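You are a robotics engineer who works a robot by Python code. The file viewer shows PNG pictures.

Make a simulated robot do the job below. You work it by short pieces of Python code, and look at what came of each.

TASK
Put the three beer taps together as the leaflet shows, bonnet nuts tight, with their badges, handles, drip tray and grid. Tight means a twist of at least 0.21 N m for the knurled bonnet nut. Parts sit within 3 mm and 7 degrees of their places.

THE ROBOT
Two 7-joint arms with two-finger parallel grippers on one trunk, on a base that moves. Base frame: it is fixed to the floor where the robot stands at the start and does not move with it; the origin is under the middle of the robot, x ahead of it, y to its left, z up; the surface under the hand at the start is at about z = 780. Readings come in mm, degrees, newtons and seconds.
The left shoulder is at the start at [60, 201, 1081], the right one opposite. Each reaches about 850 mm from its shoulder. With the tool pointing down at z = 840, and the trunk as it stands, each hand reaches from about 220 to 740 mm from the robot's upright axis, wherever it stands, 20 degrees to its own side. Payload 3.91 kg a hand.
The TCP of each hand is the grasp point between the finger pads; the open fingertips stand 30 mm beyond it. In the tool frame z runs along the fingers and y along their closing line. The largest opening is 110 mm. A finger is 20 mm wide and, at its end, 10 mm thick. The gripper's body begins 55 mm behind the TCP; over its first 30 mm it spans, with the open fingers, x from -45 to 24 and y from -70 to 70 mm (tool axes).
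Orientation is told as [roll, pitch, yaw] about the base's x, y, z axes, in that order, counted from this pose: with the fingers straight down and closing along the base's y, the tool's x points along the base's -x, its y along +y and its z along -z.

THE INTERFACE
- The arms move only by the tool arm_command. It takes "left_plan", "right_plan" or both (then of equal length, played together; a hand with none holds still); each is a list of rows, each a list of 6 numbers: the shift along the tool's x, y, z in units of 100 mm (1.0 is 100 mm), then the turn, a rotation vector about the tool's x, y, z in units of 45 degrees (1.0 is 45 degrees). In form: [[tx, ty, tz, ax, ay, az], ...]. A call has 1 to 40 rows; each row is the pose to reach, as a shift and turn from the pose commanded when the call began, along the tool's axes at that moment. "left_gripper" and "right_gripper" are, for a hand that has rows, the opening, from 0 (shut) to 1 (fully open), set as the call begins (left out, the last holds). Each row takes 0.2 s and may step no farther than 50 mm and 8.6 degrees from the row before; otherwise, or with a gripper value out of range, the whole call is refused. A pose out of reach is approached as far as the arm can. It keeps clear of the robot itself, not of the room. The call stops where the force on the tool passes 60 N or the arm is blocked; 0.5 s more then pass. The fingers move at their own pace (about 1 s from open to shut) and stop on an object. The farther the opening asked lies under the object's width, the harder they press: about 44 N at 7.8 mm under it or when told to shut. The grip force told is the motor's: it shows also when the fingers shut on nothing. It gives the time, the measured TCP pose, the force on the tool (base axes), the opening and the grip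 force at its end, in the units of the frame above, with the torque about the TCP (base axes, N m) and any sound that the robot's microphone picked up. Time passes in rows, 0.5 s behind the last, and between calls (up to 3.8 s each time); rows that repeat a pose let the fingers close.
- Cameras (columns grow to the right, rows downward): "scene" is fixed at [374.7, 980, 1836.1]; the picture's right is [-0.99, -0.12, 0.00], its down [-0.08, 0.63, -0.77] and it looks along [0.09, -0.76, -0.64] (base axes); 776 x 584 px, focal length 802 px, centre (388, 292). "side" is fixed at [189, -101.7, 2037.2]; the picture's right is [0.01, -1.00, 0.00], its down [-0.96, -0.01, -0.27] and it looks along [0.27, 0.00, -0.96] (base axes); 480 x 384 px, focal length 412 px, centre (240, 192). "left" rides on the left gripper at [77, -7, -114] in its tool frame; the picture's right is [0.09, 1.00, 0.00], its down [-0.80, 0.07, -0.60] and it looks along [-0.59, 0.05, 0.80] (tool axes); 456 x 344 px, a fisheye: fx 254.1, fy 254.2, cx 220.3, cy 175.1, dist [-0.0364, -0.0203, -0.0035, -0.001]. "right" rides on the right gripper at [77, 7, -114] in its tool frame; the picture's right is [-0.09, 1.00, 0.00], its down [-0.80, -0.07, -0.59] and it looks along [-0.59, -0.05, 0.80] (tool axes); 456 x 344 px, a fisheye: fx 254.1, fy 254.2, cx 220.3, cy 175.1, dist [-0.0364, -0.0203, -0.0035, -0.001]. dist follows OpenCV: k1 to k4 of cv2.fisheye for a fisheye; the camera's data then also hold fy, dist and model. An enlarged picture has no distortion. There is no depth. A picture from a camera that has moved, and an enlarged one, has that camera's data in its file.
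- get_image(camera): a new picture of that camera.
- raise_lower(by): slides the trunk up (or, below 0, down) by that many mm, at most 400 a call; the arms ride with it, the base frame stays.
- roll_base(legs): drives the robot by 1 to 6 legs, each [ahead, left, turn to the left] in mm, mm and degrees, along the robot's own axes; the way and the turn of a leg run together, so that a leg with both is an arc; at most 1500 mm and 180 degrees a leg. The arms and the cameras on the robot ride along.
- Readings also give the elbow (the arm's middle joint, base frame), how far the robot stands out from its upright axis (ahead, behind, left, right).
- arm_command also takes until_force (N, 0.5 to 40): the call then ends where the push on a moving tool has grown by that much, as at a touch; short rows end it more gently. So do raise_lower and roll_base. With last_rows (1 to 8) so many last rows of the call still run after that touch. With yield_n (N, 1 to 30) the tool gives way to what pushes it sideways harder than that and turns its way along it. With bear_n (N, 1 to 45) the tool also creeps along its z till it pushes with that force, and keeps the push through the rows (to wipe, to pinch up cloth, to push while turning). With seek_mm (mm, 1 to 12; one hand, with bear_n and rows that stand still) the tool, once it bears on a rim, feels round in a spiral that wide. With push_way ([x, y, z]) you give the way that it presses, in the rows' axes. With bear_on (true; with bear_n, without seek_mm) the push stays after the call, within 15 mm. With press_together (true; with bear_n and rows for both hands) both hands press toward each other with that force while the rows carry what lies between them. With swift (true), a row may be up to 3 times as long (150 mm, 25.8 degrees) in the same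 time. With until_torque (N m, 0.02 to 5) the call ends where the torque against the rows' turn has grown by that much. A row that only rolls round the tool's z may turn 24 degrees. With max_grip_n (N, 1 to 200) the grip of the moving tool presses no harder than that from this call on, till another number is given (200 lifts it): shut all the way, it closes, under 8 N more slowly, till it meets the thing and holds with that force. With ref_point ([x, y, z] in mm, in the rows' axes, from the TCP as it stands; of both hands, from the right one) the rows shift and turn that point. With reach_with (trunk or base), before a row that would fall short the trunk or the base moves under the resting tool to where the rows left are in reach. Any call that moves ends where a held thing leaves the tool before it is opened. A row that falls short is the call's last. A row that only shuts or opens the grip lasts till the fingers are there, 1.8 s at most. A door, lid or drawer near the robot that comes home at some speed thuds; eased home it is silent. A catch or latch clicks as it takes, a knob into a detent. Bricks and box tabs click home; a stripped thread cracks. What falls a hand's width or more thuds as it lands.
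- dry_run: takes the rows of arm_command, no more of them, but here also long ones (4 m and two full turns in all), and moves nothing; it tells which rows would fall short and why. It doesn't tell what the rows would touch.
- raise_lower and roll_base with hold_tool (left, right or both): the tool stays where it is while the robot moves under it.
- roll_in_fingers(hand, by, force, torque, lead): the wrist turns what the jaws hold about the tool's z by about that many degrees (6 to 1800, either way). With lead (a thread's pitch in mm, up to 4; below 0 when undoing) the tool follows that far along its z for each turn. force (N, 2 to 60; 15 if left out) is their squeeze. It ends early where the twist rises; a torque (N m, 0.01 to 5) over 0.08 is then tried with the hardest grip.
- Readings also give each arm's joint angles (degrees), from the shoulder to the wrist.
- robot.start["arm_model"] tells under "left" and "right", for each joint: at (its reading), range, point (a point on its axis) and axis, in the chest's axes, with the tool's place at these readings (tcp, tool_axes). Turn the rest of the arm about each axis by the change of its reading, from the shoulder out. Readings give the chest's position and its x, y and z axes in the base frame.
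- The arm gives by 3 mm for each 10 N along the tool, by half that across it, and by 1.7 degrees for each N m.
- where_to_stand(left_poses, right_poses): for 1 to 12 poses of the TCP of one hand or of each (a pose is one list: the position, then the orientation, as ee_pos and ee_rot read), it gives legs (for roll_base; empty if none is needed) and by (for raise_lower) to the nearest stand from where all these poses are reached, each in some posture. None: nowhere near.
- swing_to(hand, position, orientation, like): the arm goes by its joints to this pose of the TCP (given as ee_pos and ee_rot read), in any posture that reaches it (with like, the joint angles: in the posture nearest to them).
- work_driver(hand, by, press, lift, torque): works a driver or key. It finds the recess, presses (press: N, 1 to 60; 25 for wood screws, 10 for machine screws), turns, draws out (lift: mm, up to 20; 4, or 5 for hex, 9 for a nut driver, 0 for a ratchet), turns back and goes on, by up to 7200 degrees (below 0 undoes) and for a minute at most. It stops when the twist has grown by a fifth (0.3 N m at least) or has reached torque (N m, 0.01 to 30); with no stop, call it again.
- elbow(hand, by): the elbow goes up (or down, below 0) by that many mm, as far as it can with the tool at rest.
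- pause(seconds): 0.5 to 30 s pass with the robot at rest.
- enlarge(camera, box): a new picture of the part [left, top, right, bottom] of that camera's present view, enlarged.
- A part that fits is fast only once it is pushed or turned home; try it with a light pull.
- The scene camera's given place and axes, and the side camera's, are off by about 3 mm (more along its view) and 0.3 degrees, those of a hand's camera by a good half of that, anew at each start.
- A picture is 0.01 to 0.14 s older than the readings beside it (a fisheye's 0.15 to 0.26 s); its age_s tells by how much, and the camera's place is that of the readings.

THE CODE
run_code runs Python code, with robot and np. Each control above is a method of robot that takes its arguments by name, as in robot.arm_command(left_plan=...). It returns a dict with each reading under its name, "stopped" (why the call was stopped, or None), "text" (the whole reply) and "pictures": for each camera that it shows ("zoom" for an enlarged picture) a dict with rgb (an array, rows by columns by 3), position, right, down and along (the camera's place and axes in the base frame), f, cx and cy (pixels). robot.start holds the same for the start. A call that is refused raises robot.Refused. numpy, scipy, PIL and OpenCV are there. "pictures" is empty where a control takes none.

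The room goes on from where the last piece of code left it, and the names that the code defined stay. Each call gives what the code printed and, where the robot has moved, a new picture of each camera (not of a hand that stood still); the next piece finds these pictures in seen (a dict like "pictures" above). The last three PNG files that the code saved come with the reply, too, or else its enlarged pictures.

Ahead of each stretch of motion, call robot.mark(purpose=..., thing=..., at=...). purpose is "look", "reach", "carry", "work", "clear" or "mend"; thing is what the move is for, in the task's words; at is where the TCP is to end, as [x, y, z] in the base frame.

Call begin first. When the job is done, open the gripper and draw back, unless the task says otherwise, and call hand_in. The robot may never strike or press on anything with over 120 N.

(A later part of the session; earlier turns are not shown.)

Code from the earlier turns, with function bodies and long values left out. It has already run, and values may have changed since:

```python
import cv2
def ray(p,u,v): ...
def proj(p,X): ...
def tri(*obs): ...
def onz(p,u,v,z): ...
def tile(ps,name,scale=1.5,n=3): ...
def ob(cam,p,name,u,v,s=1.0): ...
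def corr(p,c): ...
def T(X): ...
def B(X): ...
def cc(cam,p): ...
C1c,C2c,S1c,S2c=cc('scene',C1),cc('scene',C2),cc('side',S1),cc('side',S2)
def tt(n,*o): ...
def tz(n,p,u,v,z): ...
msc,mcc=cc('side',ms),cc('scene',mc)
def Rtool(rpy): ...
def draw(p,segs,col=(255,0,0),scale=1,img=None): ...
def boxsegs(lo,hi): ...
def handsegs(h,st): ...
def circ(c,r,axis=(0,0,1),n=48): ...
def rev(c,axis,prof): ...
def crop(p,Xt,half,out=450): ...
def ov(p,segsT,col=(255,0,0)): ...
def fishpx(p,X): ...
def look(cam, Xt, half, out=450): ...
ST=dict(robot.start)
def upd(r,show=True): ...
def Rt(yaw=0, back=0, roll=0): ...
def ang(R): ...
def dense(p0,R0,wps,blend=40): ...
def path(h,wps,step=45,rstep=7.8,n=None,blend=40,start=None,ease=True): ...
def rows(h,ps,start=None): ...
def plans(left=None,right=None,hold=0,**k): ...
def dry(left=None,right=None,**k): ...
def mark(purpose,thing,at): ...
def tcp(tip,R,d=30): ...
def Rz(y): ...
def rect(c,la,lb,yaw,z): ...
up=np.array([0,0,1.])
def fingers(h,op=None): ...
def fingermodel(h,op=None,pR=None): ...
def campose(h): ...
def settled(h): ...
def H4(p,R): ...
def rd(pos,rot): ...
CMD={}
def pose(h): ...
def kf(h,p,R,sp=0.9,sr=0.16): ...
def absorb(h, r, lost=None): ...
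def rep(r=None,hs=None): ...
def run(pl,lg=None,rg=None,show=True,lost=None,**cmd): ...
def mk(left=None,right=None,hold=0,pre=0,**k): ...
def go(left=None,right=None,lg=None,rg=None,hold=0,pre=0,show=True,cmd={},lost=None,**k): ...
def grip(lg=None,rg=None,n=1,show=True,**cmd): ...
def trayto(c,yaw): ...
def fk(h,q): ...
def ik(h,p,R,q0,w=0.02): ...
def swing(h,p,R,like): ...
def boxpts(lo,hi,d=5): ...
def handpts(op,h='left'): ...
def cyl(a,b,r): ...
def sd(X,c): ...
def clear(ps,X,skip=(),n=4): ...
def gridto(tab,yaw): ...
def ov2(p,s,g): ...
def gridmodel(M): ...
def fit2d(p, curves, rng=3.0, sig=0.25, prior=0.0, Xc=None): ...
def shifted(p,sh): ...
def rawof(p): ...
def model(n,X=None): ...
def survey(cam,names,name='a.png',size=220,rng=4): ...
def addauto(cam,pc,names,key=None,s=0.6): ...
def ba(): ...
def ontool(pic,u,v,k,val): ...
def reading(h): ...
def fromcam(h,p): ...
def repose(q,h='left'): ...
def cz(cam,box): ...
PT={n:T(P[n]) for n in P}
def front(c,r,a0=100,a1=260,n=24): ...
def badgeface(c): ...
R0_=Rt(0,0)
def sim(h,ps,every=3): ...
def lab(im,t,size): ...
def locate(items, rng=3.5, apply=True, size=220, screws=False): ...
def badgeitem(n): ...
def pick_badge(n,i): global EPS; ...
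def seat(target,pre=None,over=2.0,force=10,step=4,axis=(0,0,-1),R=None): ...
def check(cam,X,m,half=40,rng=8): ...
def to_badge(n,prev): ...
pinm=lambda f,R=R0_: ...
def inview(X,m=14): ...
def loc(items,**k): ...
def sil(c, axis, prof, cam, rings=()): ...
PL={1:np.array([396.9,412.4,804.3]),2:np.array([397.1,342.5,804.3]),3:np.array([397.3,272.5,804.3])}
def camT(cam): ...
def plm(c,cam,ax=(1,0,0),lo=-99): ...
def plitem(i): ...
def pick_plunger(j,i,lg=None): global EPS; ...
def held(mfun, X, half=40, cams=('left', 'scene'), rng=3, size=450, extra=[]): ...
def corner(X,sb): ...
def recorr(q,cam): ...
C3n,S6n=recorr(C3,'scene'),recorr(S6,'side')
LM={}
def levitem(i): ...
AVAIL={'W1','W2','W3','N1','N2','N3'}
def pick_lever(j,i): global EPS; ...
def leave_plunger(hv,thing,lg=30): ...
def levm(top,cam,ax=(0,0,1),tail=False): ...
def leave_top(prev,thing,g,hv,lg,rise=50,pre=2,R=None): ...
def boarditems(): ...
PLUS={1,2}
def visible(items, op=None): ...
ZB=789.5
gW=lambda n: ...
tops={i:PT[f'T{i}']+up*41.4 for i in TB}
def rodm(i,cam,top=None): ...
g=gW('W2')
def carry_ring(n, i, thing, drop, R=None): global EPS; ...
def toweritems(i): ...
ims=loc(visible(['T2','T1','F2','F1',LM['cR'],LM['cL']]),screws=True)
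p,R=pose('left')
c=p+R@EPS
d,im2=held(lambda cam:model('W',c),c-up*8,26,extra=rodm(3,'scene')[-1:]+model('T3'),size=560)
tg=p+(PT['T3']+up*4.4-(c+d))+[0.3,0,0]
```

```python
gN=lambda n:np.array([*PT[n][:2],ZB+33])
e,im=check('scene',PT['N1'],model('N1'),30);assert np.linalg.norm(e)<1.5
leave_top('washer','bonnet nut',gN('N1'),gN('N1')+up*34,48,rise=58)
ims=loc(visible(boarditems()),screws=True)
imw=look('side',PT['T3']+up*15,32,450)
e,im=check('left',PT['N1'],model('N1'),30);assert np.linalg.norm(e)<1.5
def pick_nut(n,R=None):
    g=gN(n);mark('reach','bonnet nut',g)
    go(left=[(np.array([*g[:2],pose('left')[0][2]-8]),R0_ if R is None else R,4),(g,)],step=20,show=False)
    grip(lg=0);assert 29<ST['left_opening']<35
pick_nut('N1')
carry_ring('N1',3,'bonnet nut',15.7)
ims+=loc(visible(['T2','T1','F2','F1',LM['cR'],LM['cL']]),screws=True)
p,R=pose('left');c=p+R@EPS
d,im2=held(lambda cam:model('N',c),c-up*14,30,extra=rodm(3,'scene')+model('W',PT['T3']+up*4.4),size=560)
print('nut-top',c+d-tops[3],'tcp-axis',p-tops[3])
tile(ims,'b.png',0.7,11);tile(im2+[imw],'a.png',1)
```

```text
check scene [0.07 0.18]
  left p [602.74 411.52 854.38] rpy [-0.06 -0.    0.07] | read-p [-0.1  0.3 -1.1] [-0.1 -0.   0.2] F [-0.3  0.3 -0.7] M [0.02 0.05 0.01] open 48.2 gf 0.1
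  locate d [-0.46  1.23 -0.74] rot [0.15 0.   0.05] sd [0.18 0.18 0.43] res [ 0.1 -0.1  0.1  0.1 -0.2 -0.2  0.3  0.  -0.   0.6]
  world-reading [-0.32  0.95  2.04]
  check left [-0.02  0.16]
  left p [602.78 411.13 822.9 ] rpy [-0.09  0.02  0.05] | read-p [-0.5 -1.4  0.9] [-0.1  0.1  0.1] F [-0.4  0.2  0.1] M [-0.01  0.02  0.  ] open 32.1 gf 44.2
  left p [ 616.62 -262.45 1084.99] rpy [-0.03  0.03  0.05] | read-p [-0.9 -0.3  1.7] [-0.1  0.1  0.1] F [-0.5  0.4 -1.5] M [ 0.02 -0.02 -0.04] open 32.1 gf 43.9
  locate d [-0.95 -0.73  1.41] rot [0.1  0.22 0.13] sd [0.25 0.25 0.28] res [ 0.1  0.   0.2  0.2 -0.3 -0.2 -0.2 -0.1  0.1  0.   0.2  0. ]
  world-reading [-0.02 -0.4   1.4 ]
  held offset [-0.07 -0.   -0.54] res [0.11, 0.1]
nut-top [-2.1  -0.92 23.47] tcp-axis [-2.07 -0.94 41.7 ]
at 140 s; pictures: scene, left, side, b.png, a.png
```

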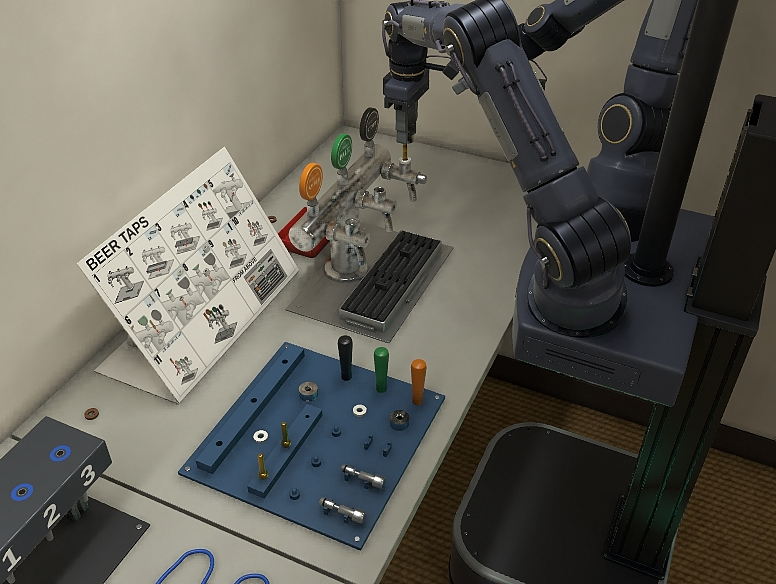

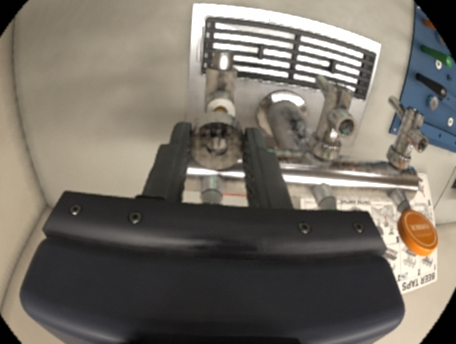

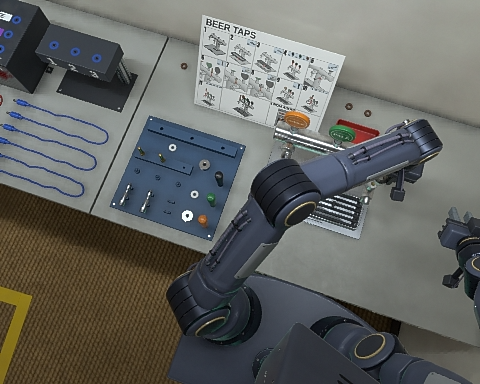

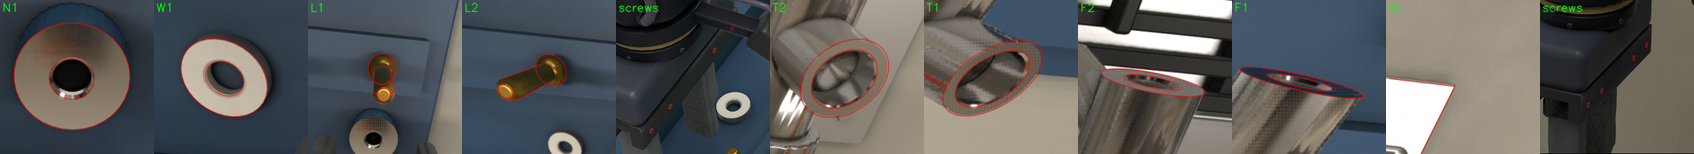

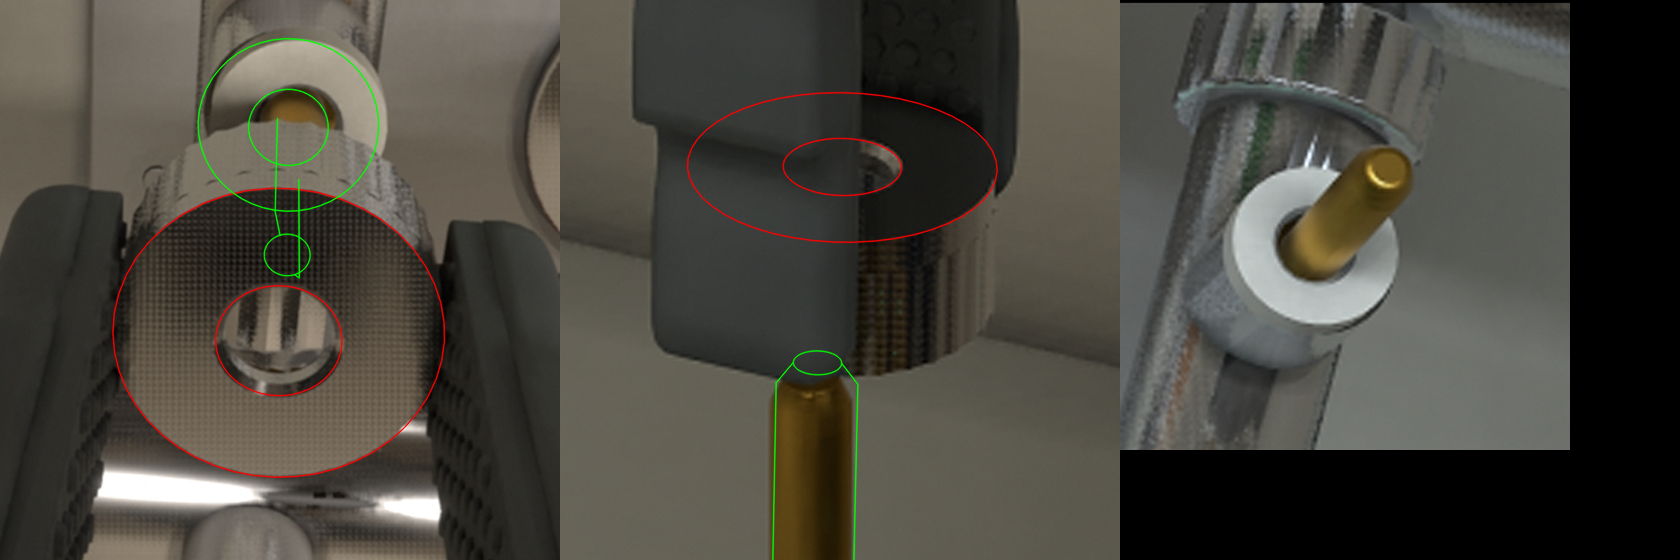

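```python
tg=p+(PT['T3']+up*7.4-(c+d))+[0.1,0.5,0]
mark('carry','bonnet nut',tg)
r=seat(tg,pre=3,over=1,force=5,step=4.5)
p,R=pose('left');c2=p+R@EPS+d;print('nut top z',c2[2])
def nutm(c,cam): return sil(c,up,[(-15.7,16.5),(0,16.5)],camT(cam),[(0,16.5,1),(-15.7,16.5),(0,6.3,1)])
tile([ov(look(c_,PT['T3']+up*8,30,500),nutm(c2,c_)) for c_ in('scene','left')],'a.png',1);print(ST['left_joint angles'])
```

```text
reading short of target by 6.5 stopped []
  left p [ 617.86 -261.8  1035.46] rpy [0.04 0.22 0.17] | read-p [-0.1 -0.2  0. ] [-0.1 -0.1 -0. ] F [-0.4 -3.2 -0.6] M [ 0.01  0.03 -0.02] open 32.1 gf 43.5
nut top z 1017.2267709340828
[-37.4, 58.7, 0.8, 68.3, -17.7, 66.6, 47.0]
at 144 s; pictures: scene, left, side, a.png
```

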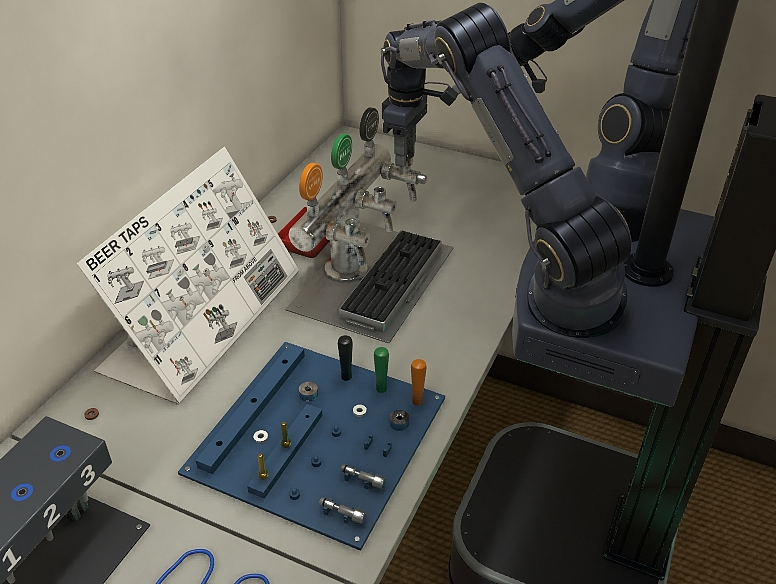

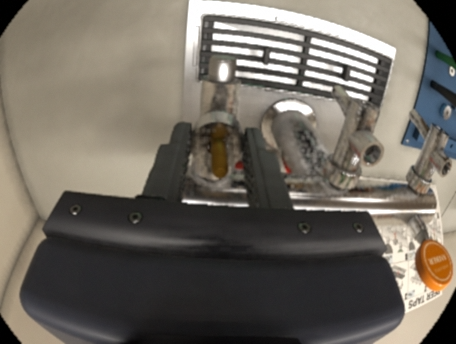

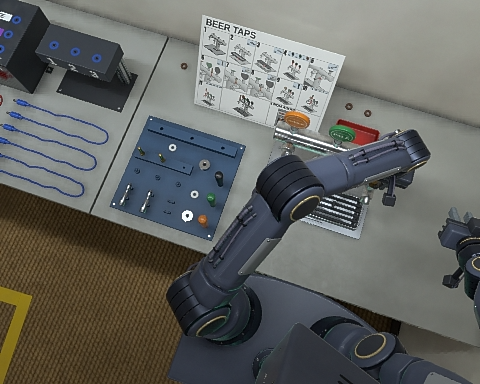

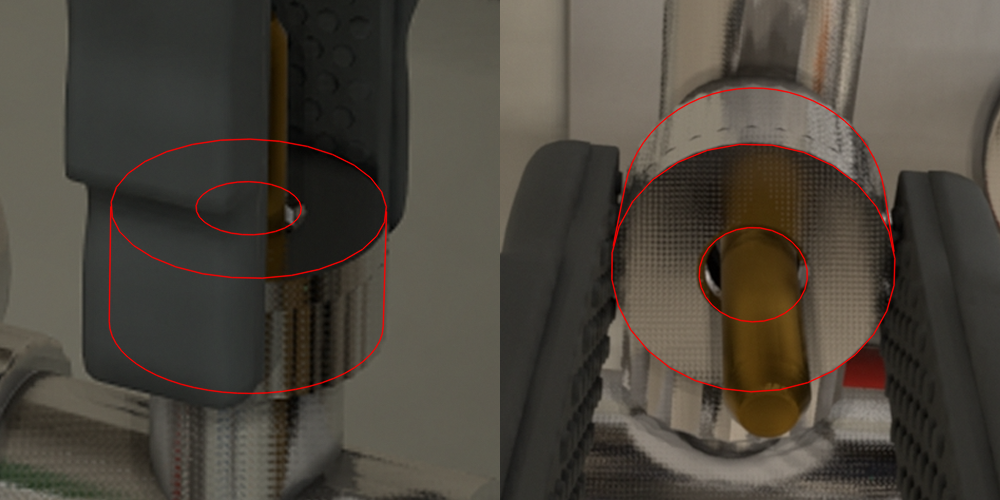

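```python
def roll(by,lead,torque=0.3,force=20):
    p0,R0=pose('left')
    r=upd(robot.roll_in_fingers(hand='left',by=by,force=force,torque=torque,lead=lead),False)
    absorb('left',r,'all');rep(r,['left']);print(ST['left_joint angles'],ST['time_s']);return r
def nutz(i,z0,cams=('scene',),size=450):
    ims=[];X=np.array([*PT[f'T{i}'][:2],z0]);zs=[]
    for cam in cams:
        q=look(cam,PT[f'T{i}']+up*8,30,size);m=nutm(X,cam);sh=fit2d(q,m,3)
        J=(proj(q,B(X+up))-proj(q,B(X)));zs.append(z0+sh@J/(J@J));print('  ',cam,'nut top z %.1f'%zs[-1],'side %.1f'%((sh[0]*J[1]-sh[1]*J[0])/np.linalg.norm(J)/size*60));ims.append(ov(shifted(q,sh),m))
    return ims
mark('work','bonnet nut',p-up*2)
r=roll(360,2.0)
tile(nutz(3,1015,('scene','left')),'a.png',1)
```

```text
left p [ 617.1  -261.33 1033.86] rpy [  0.2   -0.1  179.25] | read-p [-0.  0. -0.] [0. 0. 0.] F [-0.6 -0.7  0.2] M [-0.02  0.03  0.03] open 49.6 gf 0.0
  stopped: None ['fingers rolled: 360.0', 'strokes: 3']
[-22.5, 62.1, 29.4, 68.7, -42.8, 73.7, -120.3] 162.0
   scene nut top z 1014.8 side -0.1
   left nut top z 1015.7 side -0.3
at 162 s; pictures: scene, left, side, a.png
```

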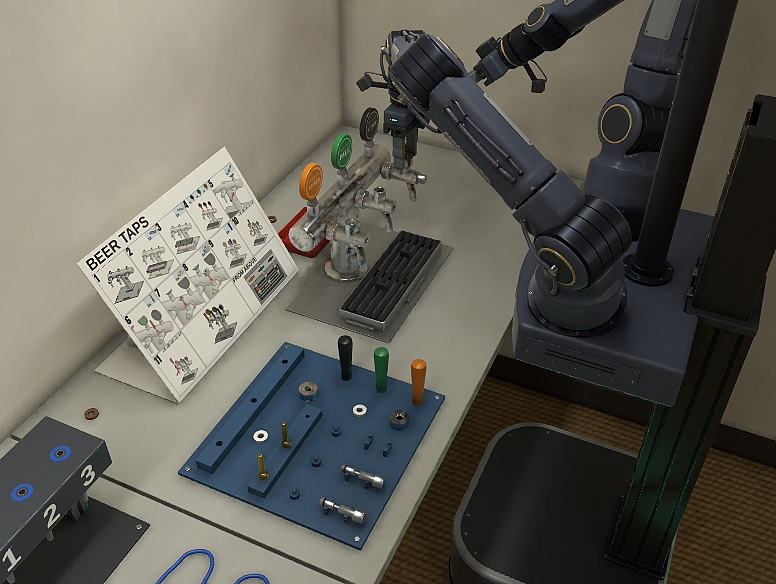

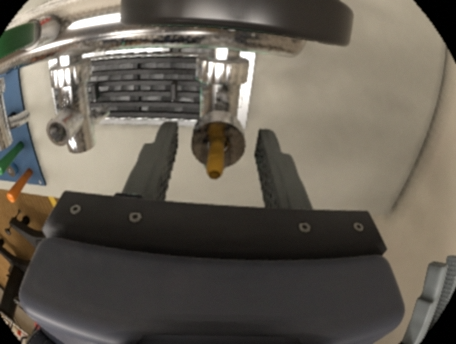

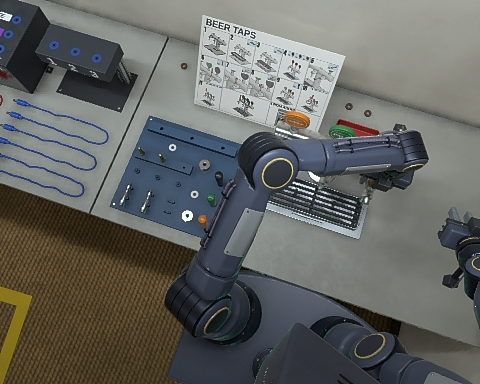

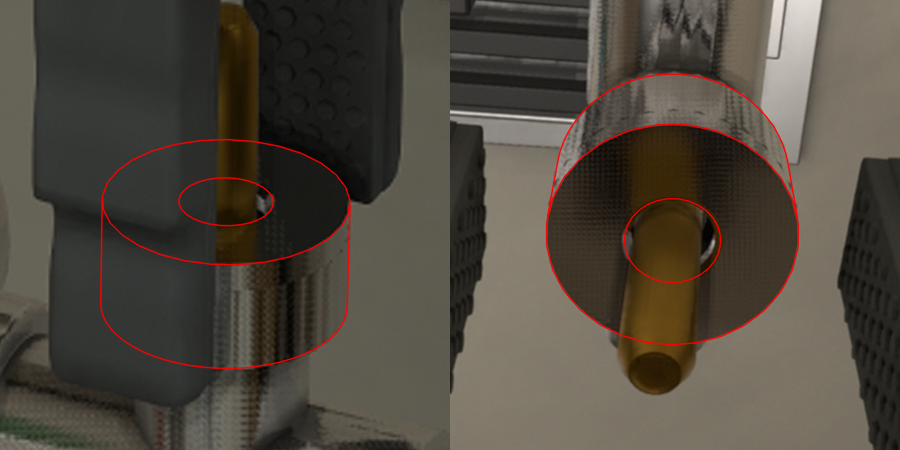

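```python
mark('work','bonnet nut',pose('left')[0]-up*4)
r=roll(1260,2.0)
tile(nutz(3,1011,('scene','left')),'a.png',1)
```

```text
left p [ 619.03 -262.38 1032.36] rpy [ -0.3   -0.1  -68.35] | read-p [ 0. -0. -0.] [0. 0. 0.] F [ 0.6 -0.2  0. ] M [ 0.   -0.01  0.01] open 50.5 gf 0.0
  stopped: the twist at the wrist rose to the torque asked for ['fingers rolled: 783.0', 'strokes: 7', 'stopped: the twist at the wrist rose to the torque asked for']
[-36.2, 59.1, 2.8, 68.2, -19.4, 66.7, -20.6] 230.5
   scene nut top z 1011.9 side 0.1
   left nut top z 1012.9 side 0.4
at 231 s; pictures: scene, left, side, a.png
```

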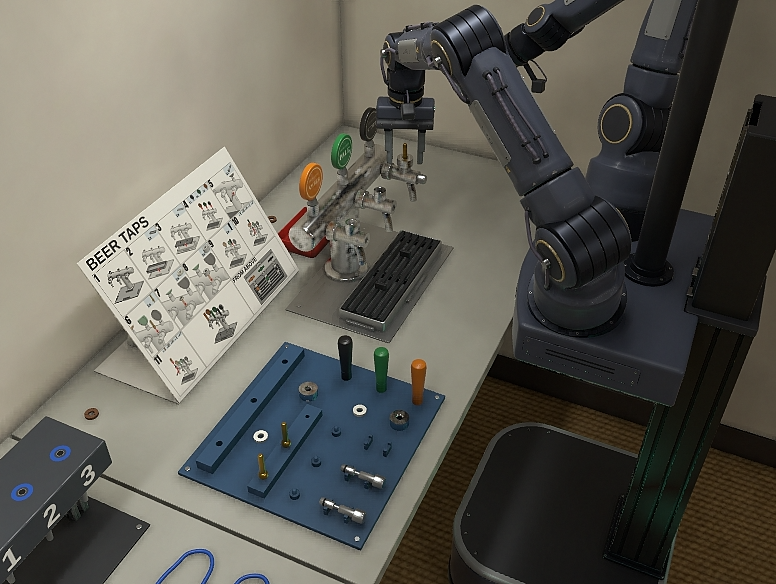

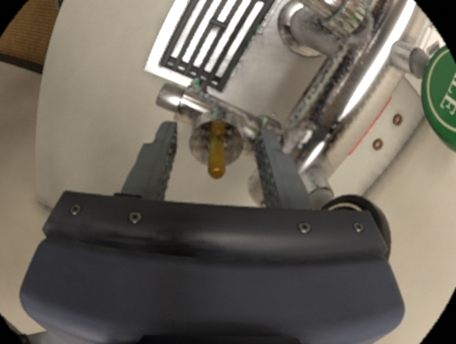

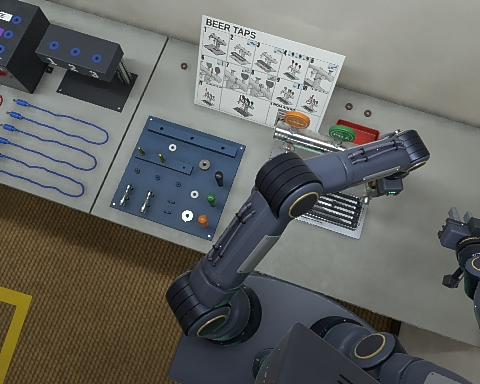

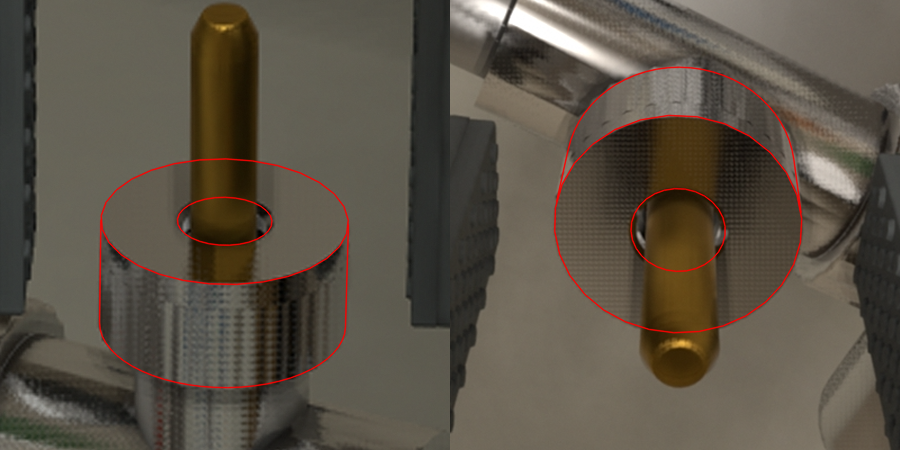

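```python
HP=[(-95.5,8.6),(-80,8.6),(-12,12.8),(-6,12.4),(0,8)]
def hanm(top,cam,ax=(0,0,1),part='all'):
    if part=='foot': return sil(top,ax,[(-95.5,8.6),(-80,8.6),(-65,9.5)],camT(cam),[(-95.5,8.6)])
    return sil(top,ax,HP[:-1],camT(cam),[(-95.5,8.6),(0,7.5,1)])
HN={'k':'black','g':'green','o':'orange'}
ims=[]
for n in 'kgo':
    X=PT['H'+n];obs=[]
    for cam,pc in(('scene',recorr(C2c,'scene') if n!='g' else C3n),('side',None)):
        q=look(cam,X-up*45,55,450);m=hanm(X,cam);sh=fit2d(q,m,2.5);obs.append((q,*(proj(q,B(X))+sh)))
        if n!='o': ims.append(ov(shifted(q,sh),m))
    Y,e=tri(*obs);print(n,T(Y)-X,e)
tile(ims,'a.png',1,4)
```

```text
k [ 0.31  0.28 -0.97] [0.38 0.38]
g [ 0.48  0.34 -1.29] [0.48 0.48]
o [ 0.83  0.6  -0.76] [0.46 0.46]
at 231 s; pictures: a.png
```

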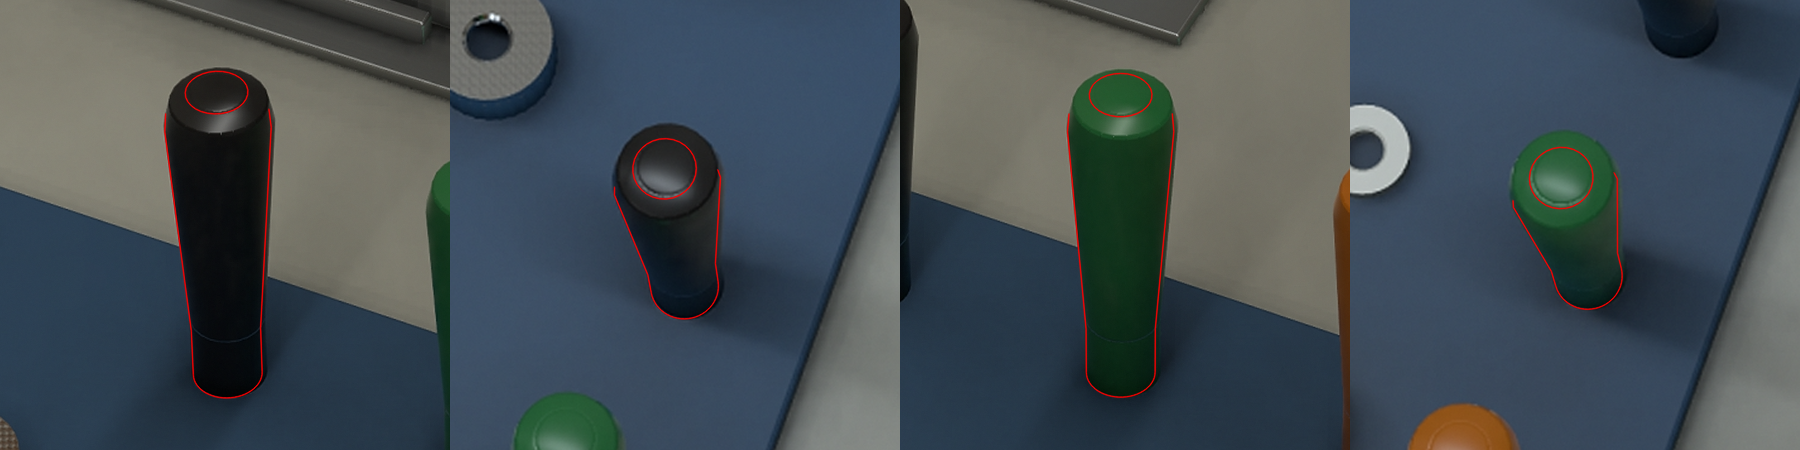

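```python
HP=[(-95,9),(-79,9),(-12,13),(-6,12.6),(0,8)]
def hanm(top,cam,ax=(0,0,1),part='all'):
    if part=='foot': return sil(top,ax,[(-95,9),(-79,9),(-62,10)],camT(cam),[(-95,9)])
    return sil(top,ax,HP[:-1],camT(cam),[(-95,9)])
PT['Hk'],PT['Hg'],PT['Ho']=np.array([547,147.6,884.5]),np.array([477,147.4,884.5]),np.array([406.9,147.3,884.5])
def yawnow(): return ang(pose('left')[1])[2]
def leave_top(prev,thing,g,hv,lg,rise=58,pre=2,yaw=0,y0=None):
    p=pose('left')[0];y0=yawnow() if y0 is None else y0
    if y0>150: y0-=360
    Y=lambda f:Rt(y0+(yaw-y0)*f,0)
    mark('clear',prev,p+up*rise);mark('reach',thing,g)
    z=p[2]+rise;mid=np.array([(575+hv[0])/2,max(hv[1]-80,min(150,hv[1]-40)),max(1030,hv[2]+125)])
    go(left=[(p+up*rise,Y(0.12),14),(np.array([580,p[1]+70,z+3]),Y(0.35),40),(mid,Y(0.85),70),(hv+up*50,Y(1),30),(hv,)],lg=lg,pre=pre)
def pick_handle(n,i):
    global EPS
    top=PT['H'+n];g=top-up*2
    mark('reach',HN[n]+' handle',g)
    go(left=[(np.array([*g[:2],pose('left')[0][2]-6]),R0_,3),(g,)],step=20,show=False)
    grip(lg=0);assert 22<ST['left_opening']<28
    p,R=pose('left');EPS=R.T@(top-p);EPS[1]=0
    hv=tops[i]+up*(95+6)-R0_@EPS
    mark('carry',HN[n]+' handle',hv-up*35)
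    go(left=[(g+up*130,None,50),(np.array([565,max(90,hv[1]+130),1150.]),None,70),(np.array([606,hv[1]+50,hv[2]+18]),None,30),(hv+up*12,None,9),(hv,)])
def hitem(n): return ('H'+n,PT['H'+n]-up*40,hanm(PT['H'+n],'left'),55)
leave_top('bonnet nut','black handle',PT['Hk']-up*2,PT['Hk']+up*40,44,pre=0)
ims=loc(visible(boarditems()),screws=True)
e,im=check('scene',PT['Hk']-up*45,hanm(PT['Hk'],'scene',part='foot'),55,4);ims.append(im);assert np.linalg.norm(e)<2
pick_handle('k',3)
ims+=loc(visible(['T2','T1','F2','F1',LM['cR'],LM['cL']]),screws=True)
p,R=pose('left');c=p+R@EPS
d,im2=held(lambda cam:hanm(c,cam,part='foot'),c-up*95,30,extra=rodm(3,'scene')+model('N',PT['T3']+up*8.6),size=560,cams=('left','scene'))
print('foot-top',c+d-up*95-tops[3])
tile(ims,'b.png',0.6,13);tile(im2,'a.png',1)
```

```text
left p [547.82 147.37 923.04] rpy [-0.1  -0.05 -0.03] | read-p [ 0.6 -0.2 -1.1] [-0.1 -0.  -0. ] F [-0.6 -0.7 -0.9] M [ 0.01 -0.01  0.02] open 44.1 gf 0.1
  locate d [-0.76  1.41 -1.28] rot [-0.1  -0.12  0.01] sd [0.24 0.26 0.52] res [ 0.3  0.2  0.2 -0.1 -0.  -0.3 -0.1 -0.2 -0.   0.2 -0.1  1.4]
  world-reading [-1.38  1.62  1.46]
  check scene [-0.16  0.46]
  left p [546.91 147.56 883.11] rpy [ 0.    0.05 -0.03] | read-p [-0.2 -1.   0.9] [ 0.3  0.1 -0. ] F [ 0.2 -1.   0. ] M [0.02 0.01 0.02] open 24.6 gf 43.8
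  left p [ 617.21 -263.28 1144.34] rpy [ 0.02  0.11 -0.06] | read-p [-0.9 -2.   0.1] [ 0.1  0.2 -0.1] F [ 0.4  0.4 -0.8] M [ 0.   -0.01  0.02] open 24.6 gf 43.4
  locate d [ 0.41 -1.9  -0.39] rot [0.15 0.21 0.  ] sd [0.25 0.37 0.3 ] res [-0.4 -0.  -0.2 -0.1  1.2  3.  -0.1 -0.1  0.2 -0.1 -0.2  0.1]
  world-reading [1.18 0.21 1.15]
  held offset [-0.56  0.32 -0.57] res [0.28, 0.26]
foot-top [-0.57 -2.61  5.07]
at 241 s; pictures: scene, left, side, b.png, a.png
```

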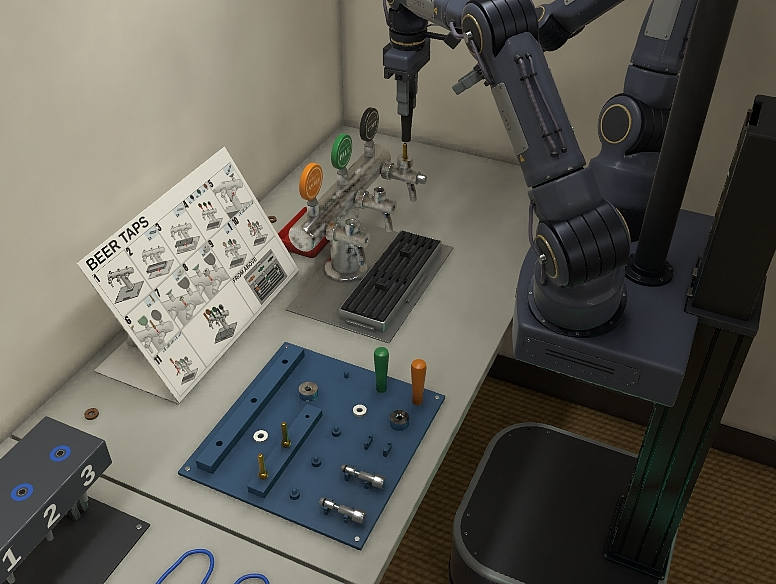

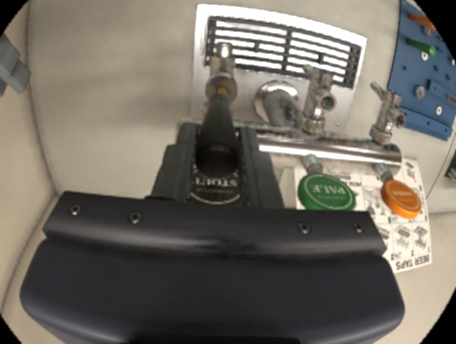

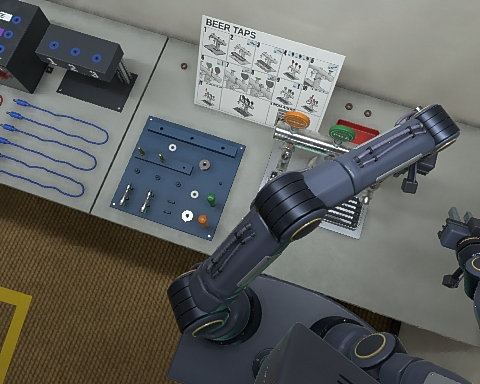

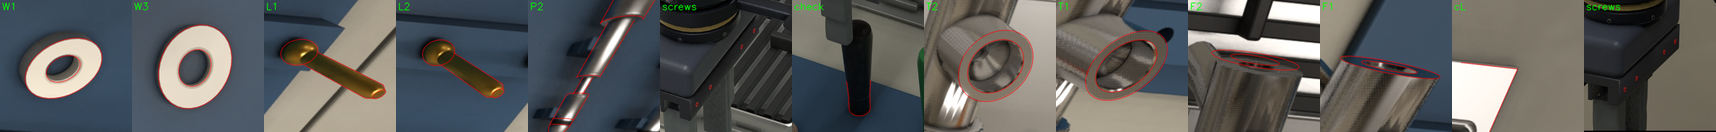

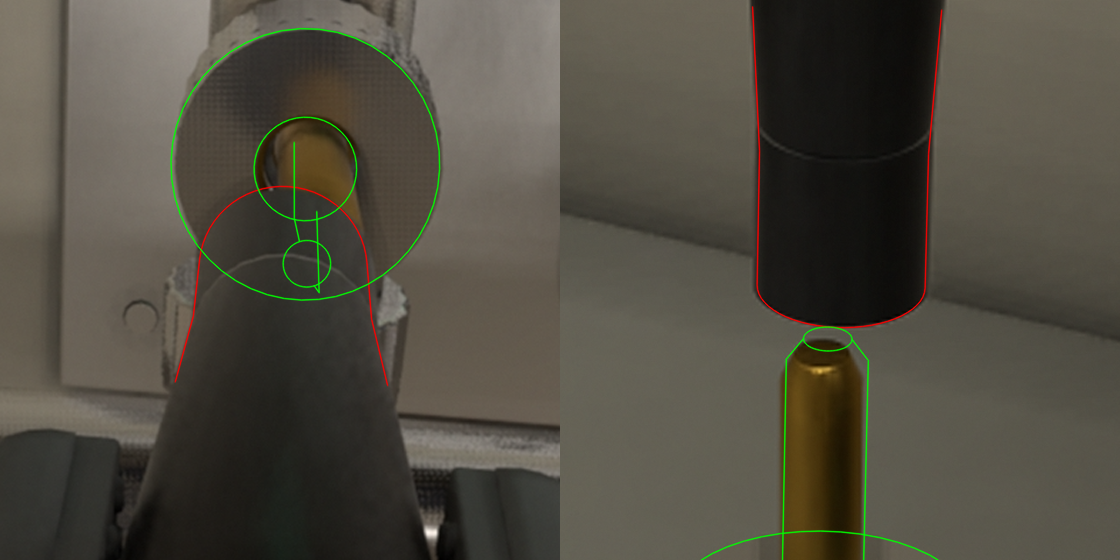

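```python
def push(wps,force,step=4,axis=(0,0,-1)):
    ps=path('left',wps,step=step,ease=False)
    r=upd(robot.arm_command(left_plan=rows('left',ps),until_force=force),False)
    if r['stopped']:
        q=reading('left')[0];k=int(np.argmin([np.linalg.norm(x[0]-q) for x in ps]));CMD['left']=ps[k]
    else: CMD['left']=ps[-1]
    absorb('left',r,axis if r['stopped'] else None)
    print('  stopped' if r['stopped'] else '  no stop',[l for l in r['text'].split('\n') if 'heard' in l]);rep(None,['left']);return r
foot=c+d-up*95;off=p-foot
tip=tops[3]+[-0.2,1.9,0];end=PT['T3']+[0,0.3,9]
mark('carry','black handle',end+off)
r=push([(tip+up*2+off,None,0.5),(tip-up*6+off,None,1),(end+off,)],12)
p,R=pose('left');print('foot z',(p-off)[2])
tile([ov(look(c_,PT['T3']+up*25,35,500),hanm(p-off+up*95,c_)+model('N',PT['T3']+up*8.6)) for c_ in('scene','left')],'a.png',1)
```

```text
stopped ['heard: snap']
  left p [ 618.23 -261.73 1119.22] rpy [ 0.05  0.29 -0.05] | read-p [ 0.5 -0.5  0. ] [-0.5 -0.1  0. ] F [ 0.5 -1.6 -0.6] M [-0.21 -0.08  0.01] open 24.6 gf 44.0
foot z 1025.0382907772148
at 243 s; pictures: scene, left, side, a.png
```

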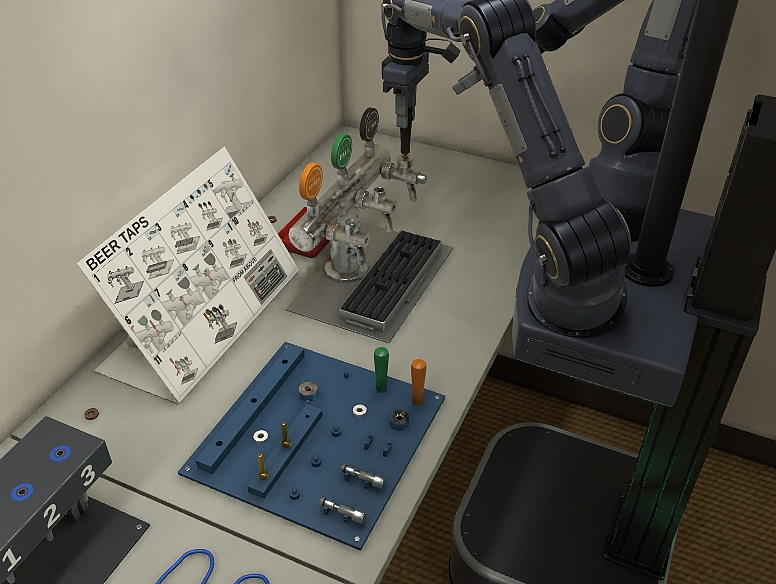

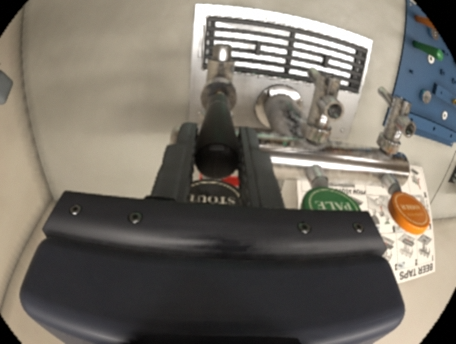

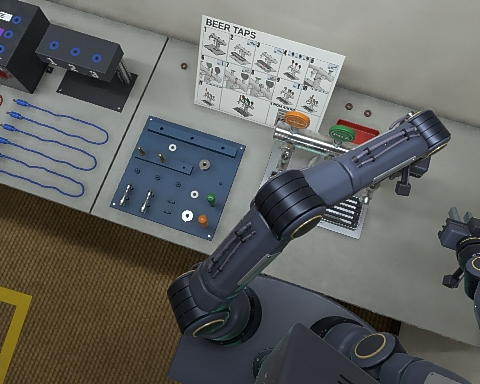

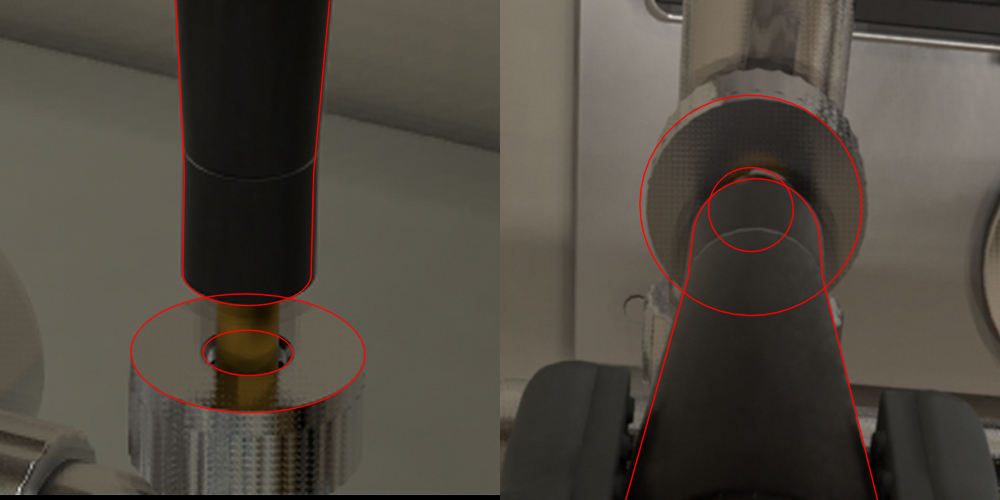

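```python
def leave_handle(prev,j):
    p=pose('left')[0];hv=PL[j]+[-12.5,0,23+40]
    mark('clear',prev,p+[-35,0,30]);mark('reach','plunger',hv-up*40)
    go(left=[(p+[-38,0,26],R0_,15),(np.array([470,hv[1]-70,1040.]),None,90),(hv+up*55,None,30),(hv,)],lg=44,pre=2)
leave_handle('black handle',2)
ims=loc(visible(boarditems()),screws=True)
def handlecheck(i,size=450):
    X=PT[f'T{i}']+up*(21.5+95);ims=[];out=[]
    for h0,prof,rg in((-85,[(-95,9),(-79,9)],[(-95,9),(-79,9)]),(-15,[(-35,11.7),(-12,13),(-6,12.6)],[(0,7.5,1)])):
        obs=[]
        for cam in('scene','side'):
            q=look(cam,X+up*h0,30,330);m=sil(X,up,prof,camT(cam),rg);sh=fit2d(q,m,6,prior=0.1);obs.append((q,*(proj(q,B(X+up*h0))+sh)));ims.append(lab(draw(q,[B(x) for x in m],(0,255,0),img=ov(shifted(q,sh),m)),f'{i}',260))
        Y,e=tri(*obs);print('  handle',i,h0,T(Y)-X-up*h0,e)
    return ims
im2=handlecheck(3)
tile(ims,'b.png',0.7,10);tile(im2+[cv2.resize(msc['rgb'][480:660,240:420],(520,520),interpolation=cv2.INTER_CUBIC),cv2.resize(mcc['rgb'][970:1140,790:960],(520,520),interpolation=cv2.INTER_CUBIC)][:0],'a.png',1,4)
tile([cv2.resize(msc['rgb'][490:610,275:395],(520,520),interpolation=cv2.INTER_CUBIC),cv2.resize(mcc['rgb'][980:1140,795:955],(520,520),interpolation=cv2.INTER_CUBIC),look('scene',PT['T3']+up*45,90,520)],'c.png',1,3)
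```

```text
left p [385.08 342.99 866.59] rpy [-0.03  0.   -0.04] | read-p [ 0.4  0.4 -0.4] [-0.1  0.  -0.1] F [ 0.2 -0.8 -0.9] M [-0.05  0.    0.02] open 43.8 gf 0.2
  locate d [ 0.83  1.33 -0.96] rot [0.13 0.06 0.1 ] sd [0.24 0.27 0.41] res [ 0.2  0.1  0.  -0.2  0.   0.3]
  world-reading [0.36 1.04 1.04]
  handle 3 -85 [-1.43  1.23  4.88] [1.37 1.37]
  handle 3 -15 [ 2.12 -2.63 -1.71] [0.88 0.88]
at 249 s; pictures: scene, left, side, b.png, a.png, c.png
```

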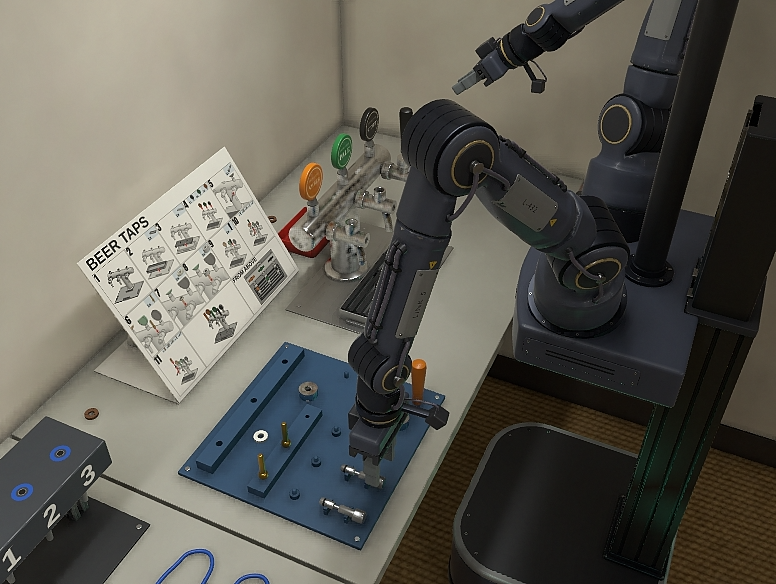

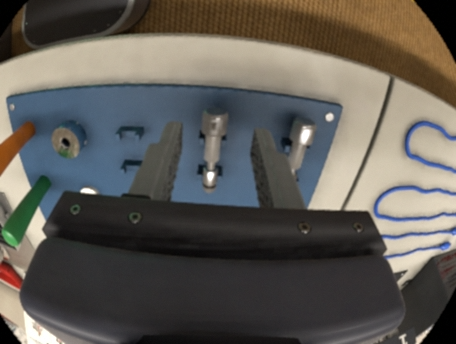

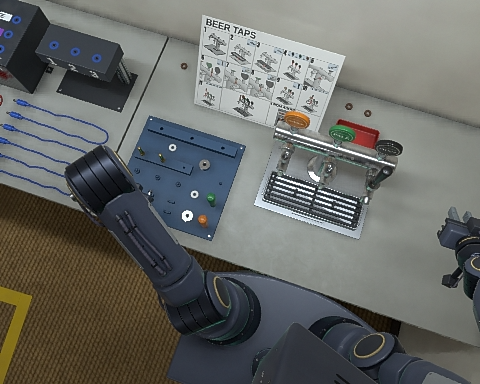

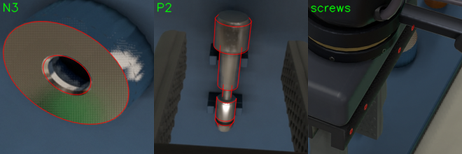

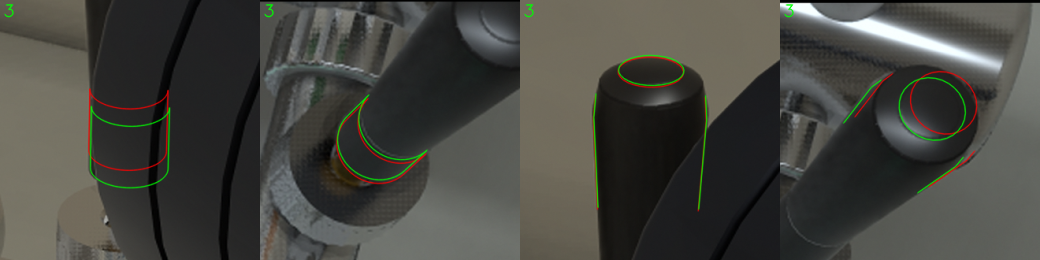

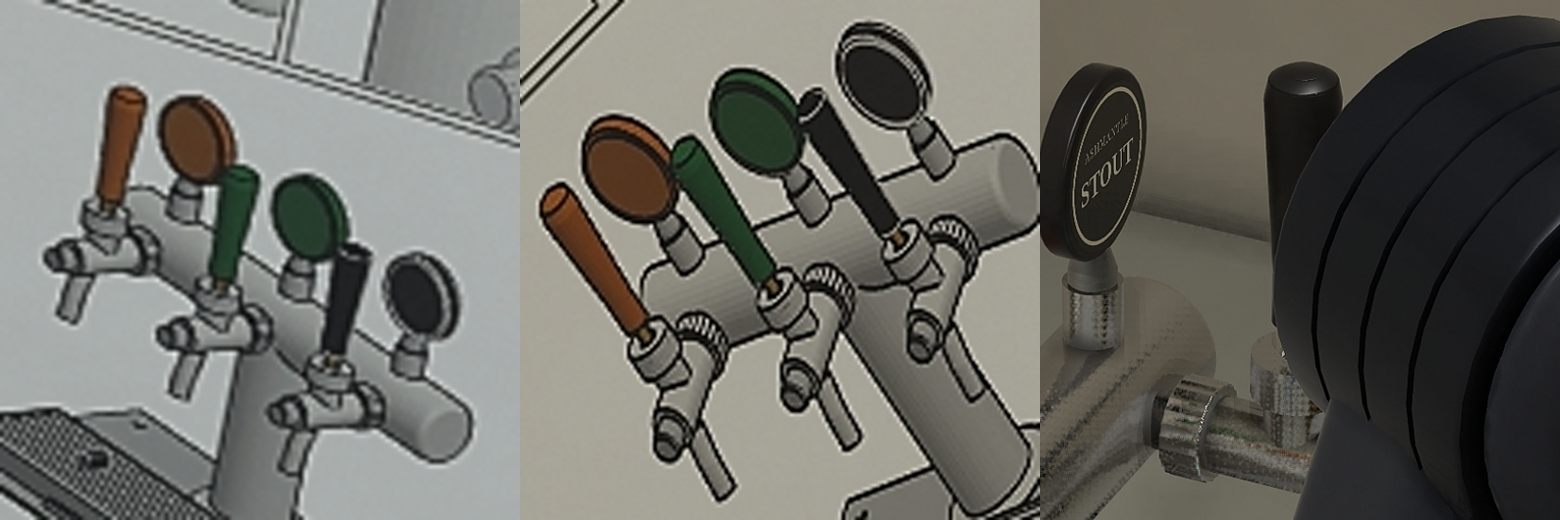

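```python
pick_plunger(2,2);PLUS.discard(2)
ims=loc([LM['cR'],LM['cL'],'N2','W3','N3'],screws=True)
p,R=pose('left');c=p+R@EPS
d,im2=held(lambda cam:plm(c,cam,lo=1 if cam=='scene' else -20),c+[40,0,0],40,extra=model('F2'),size=560)
print('shoulder-face',c+d-PT['F2'])
tile(ims,'b.png',0.7,7);tile(im2,'a.png',1)
```

```text
left p [384.55 342.33 827.53] rpy [-0.04 -0.02 -0.07] | read-p [-0.3 -1.4  1.1] [-0.1 -0.1 -0.1] F [0.3 0.9 0.2] M [-0.01 -0.   -0.02] open 17.5 gf 44.3
  left p [ 509.41 -142.68  994.99] rpy [-0.03 -0.04 -0.09] | read-p [-1.  -0.8  0.7] [ 0.  -0.1 -0.1] F [-0.2  0.  -0.8] M [-0.    0.04  0.05] open 17.5 gf 44.3
  locate d [-1.02 -0.37  0.96] rot [-0.01 -0.05  0.01] sd [0.22 0.34 0.25] res [-0.1  0.   0.1  0.   0.2  0.  -3.8  6.2  0.2 -0.5 -0.  -0.3]
  world-reading [-0.06  0.62  1.85]
  held offset [ 0.74  0.34 -0.4 ] res [0.05, 0.05]
shoulder-face [-65.82  -0.49   1.04]
at 256 s; pictures: scene, left, side, b.png, a.png
```

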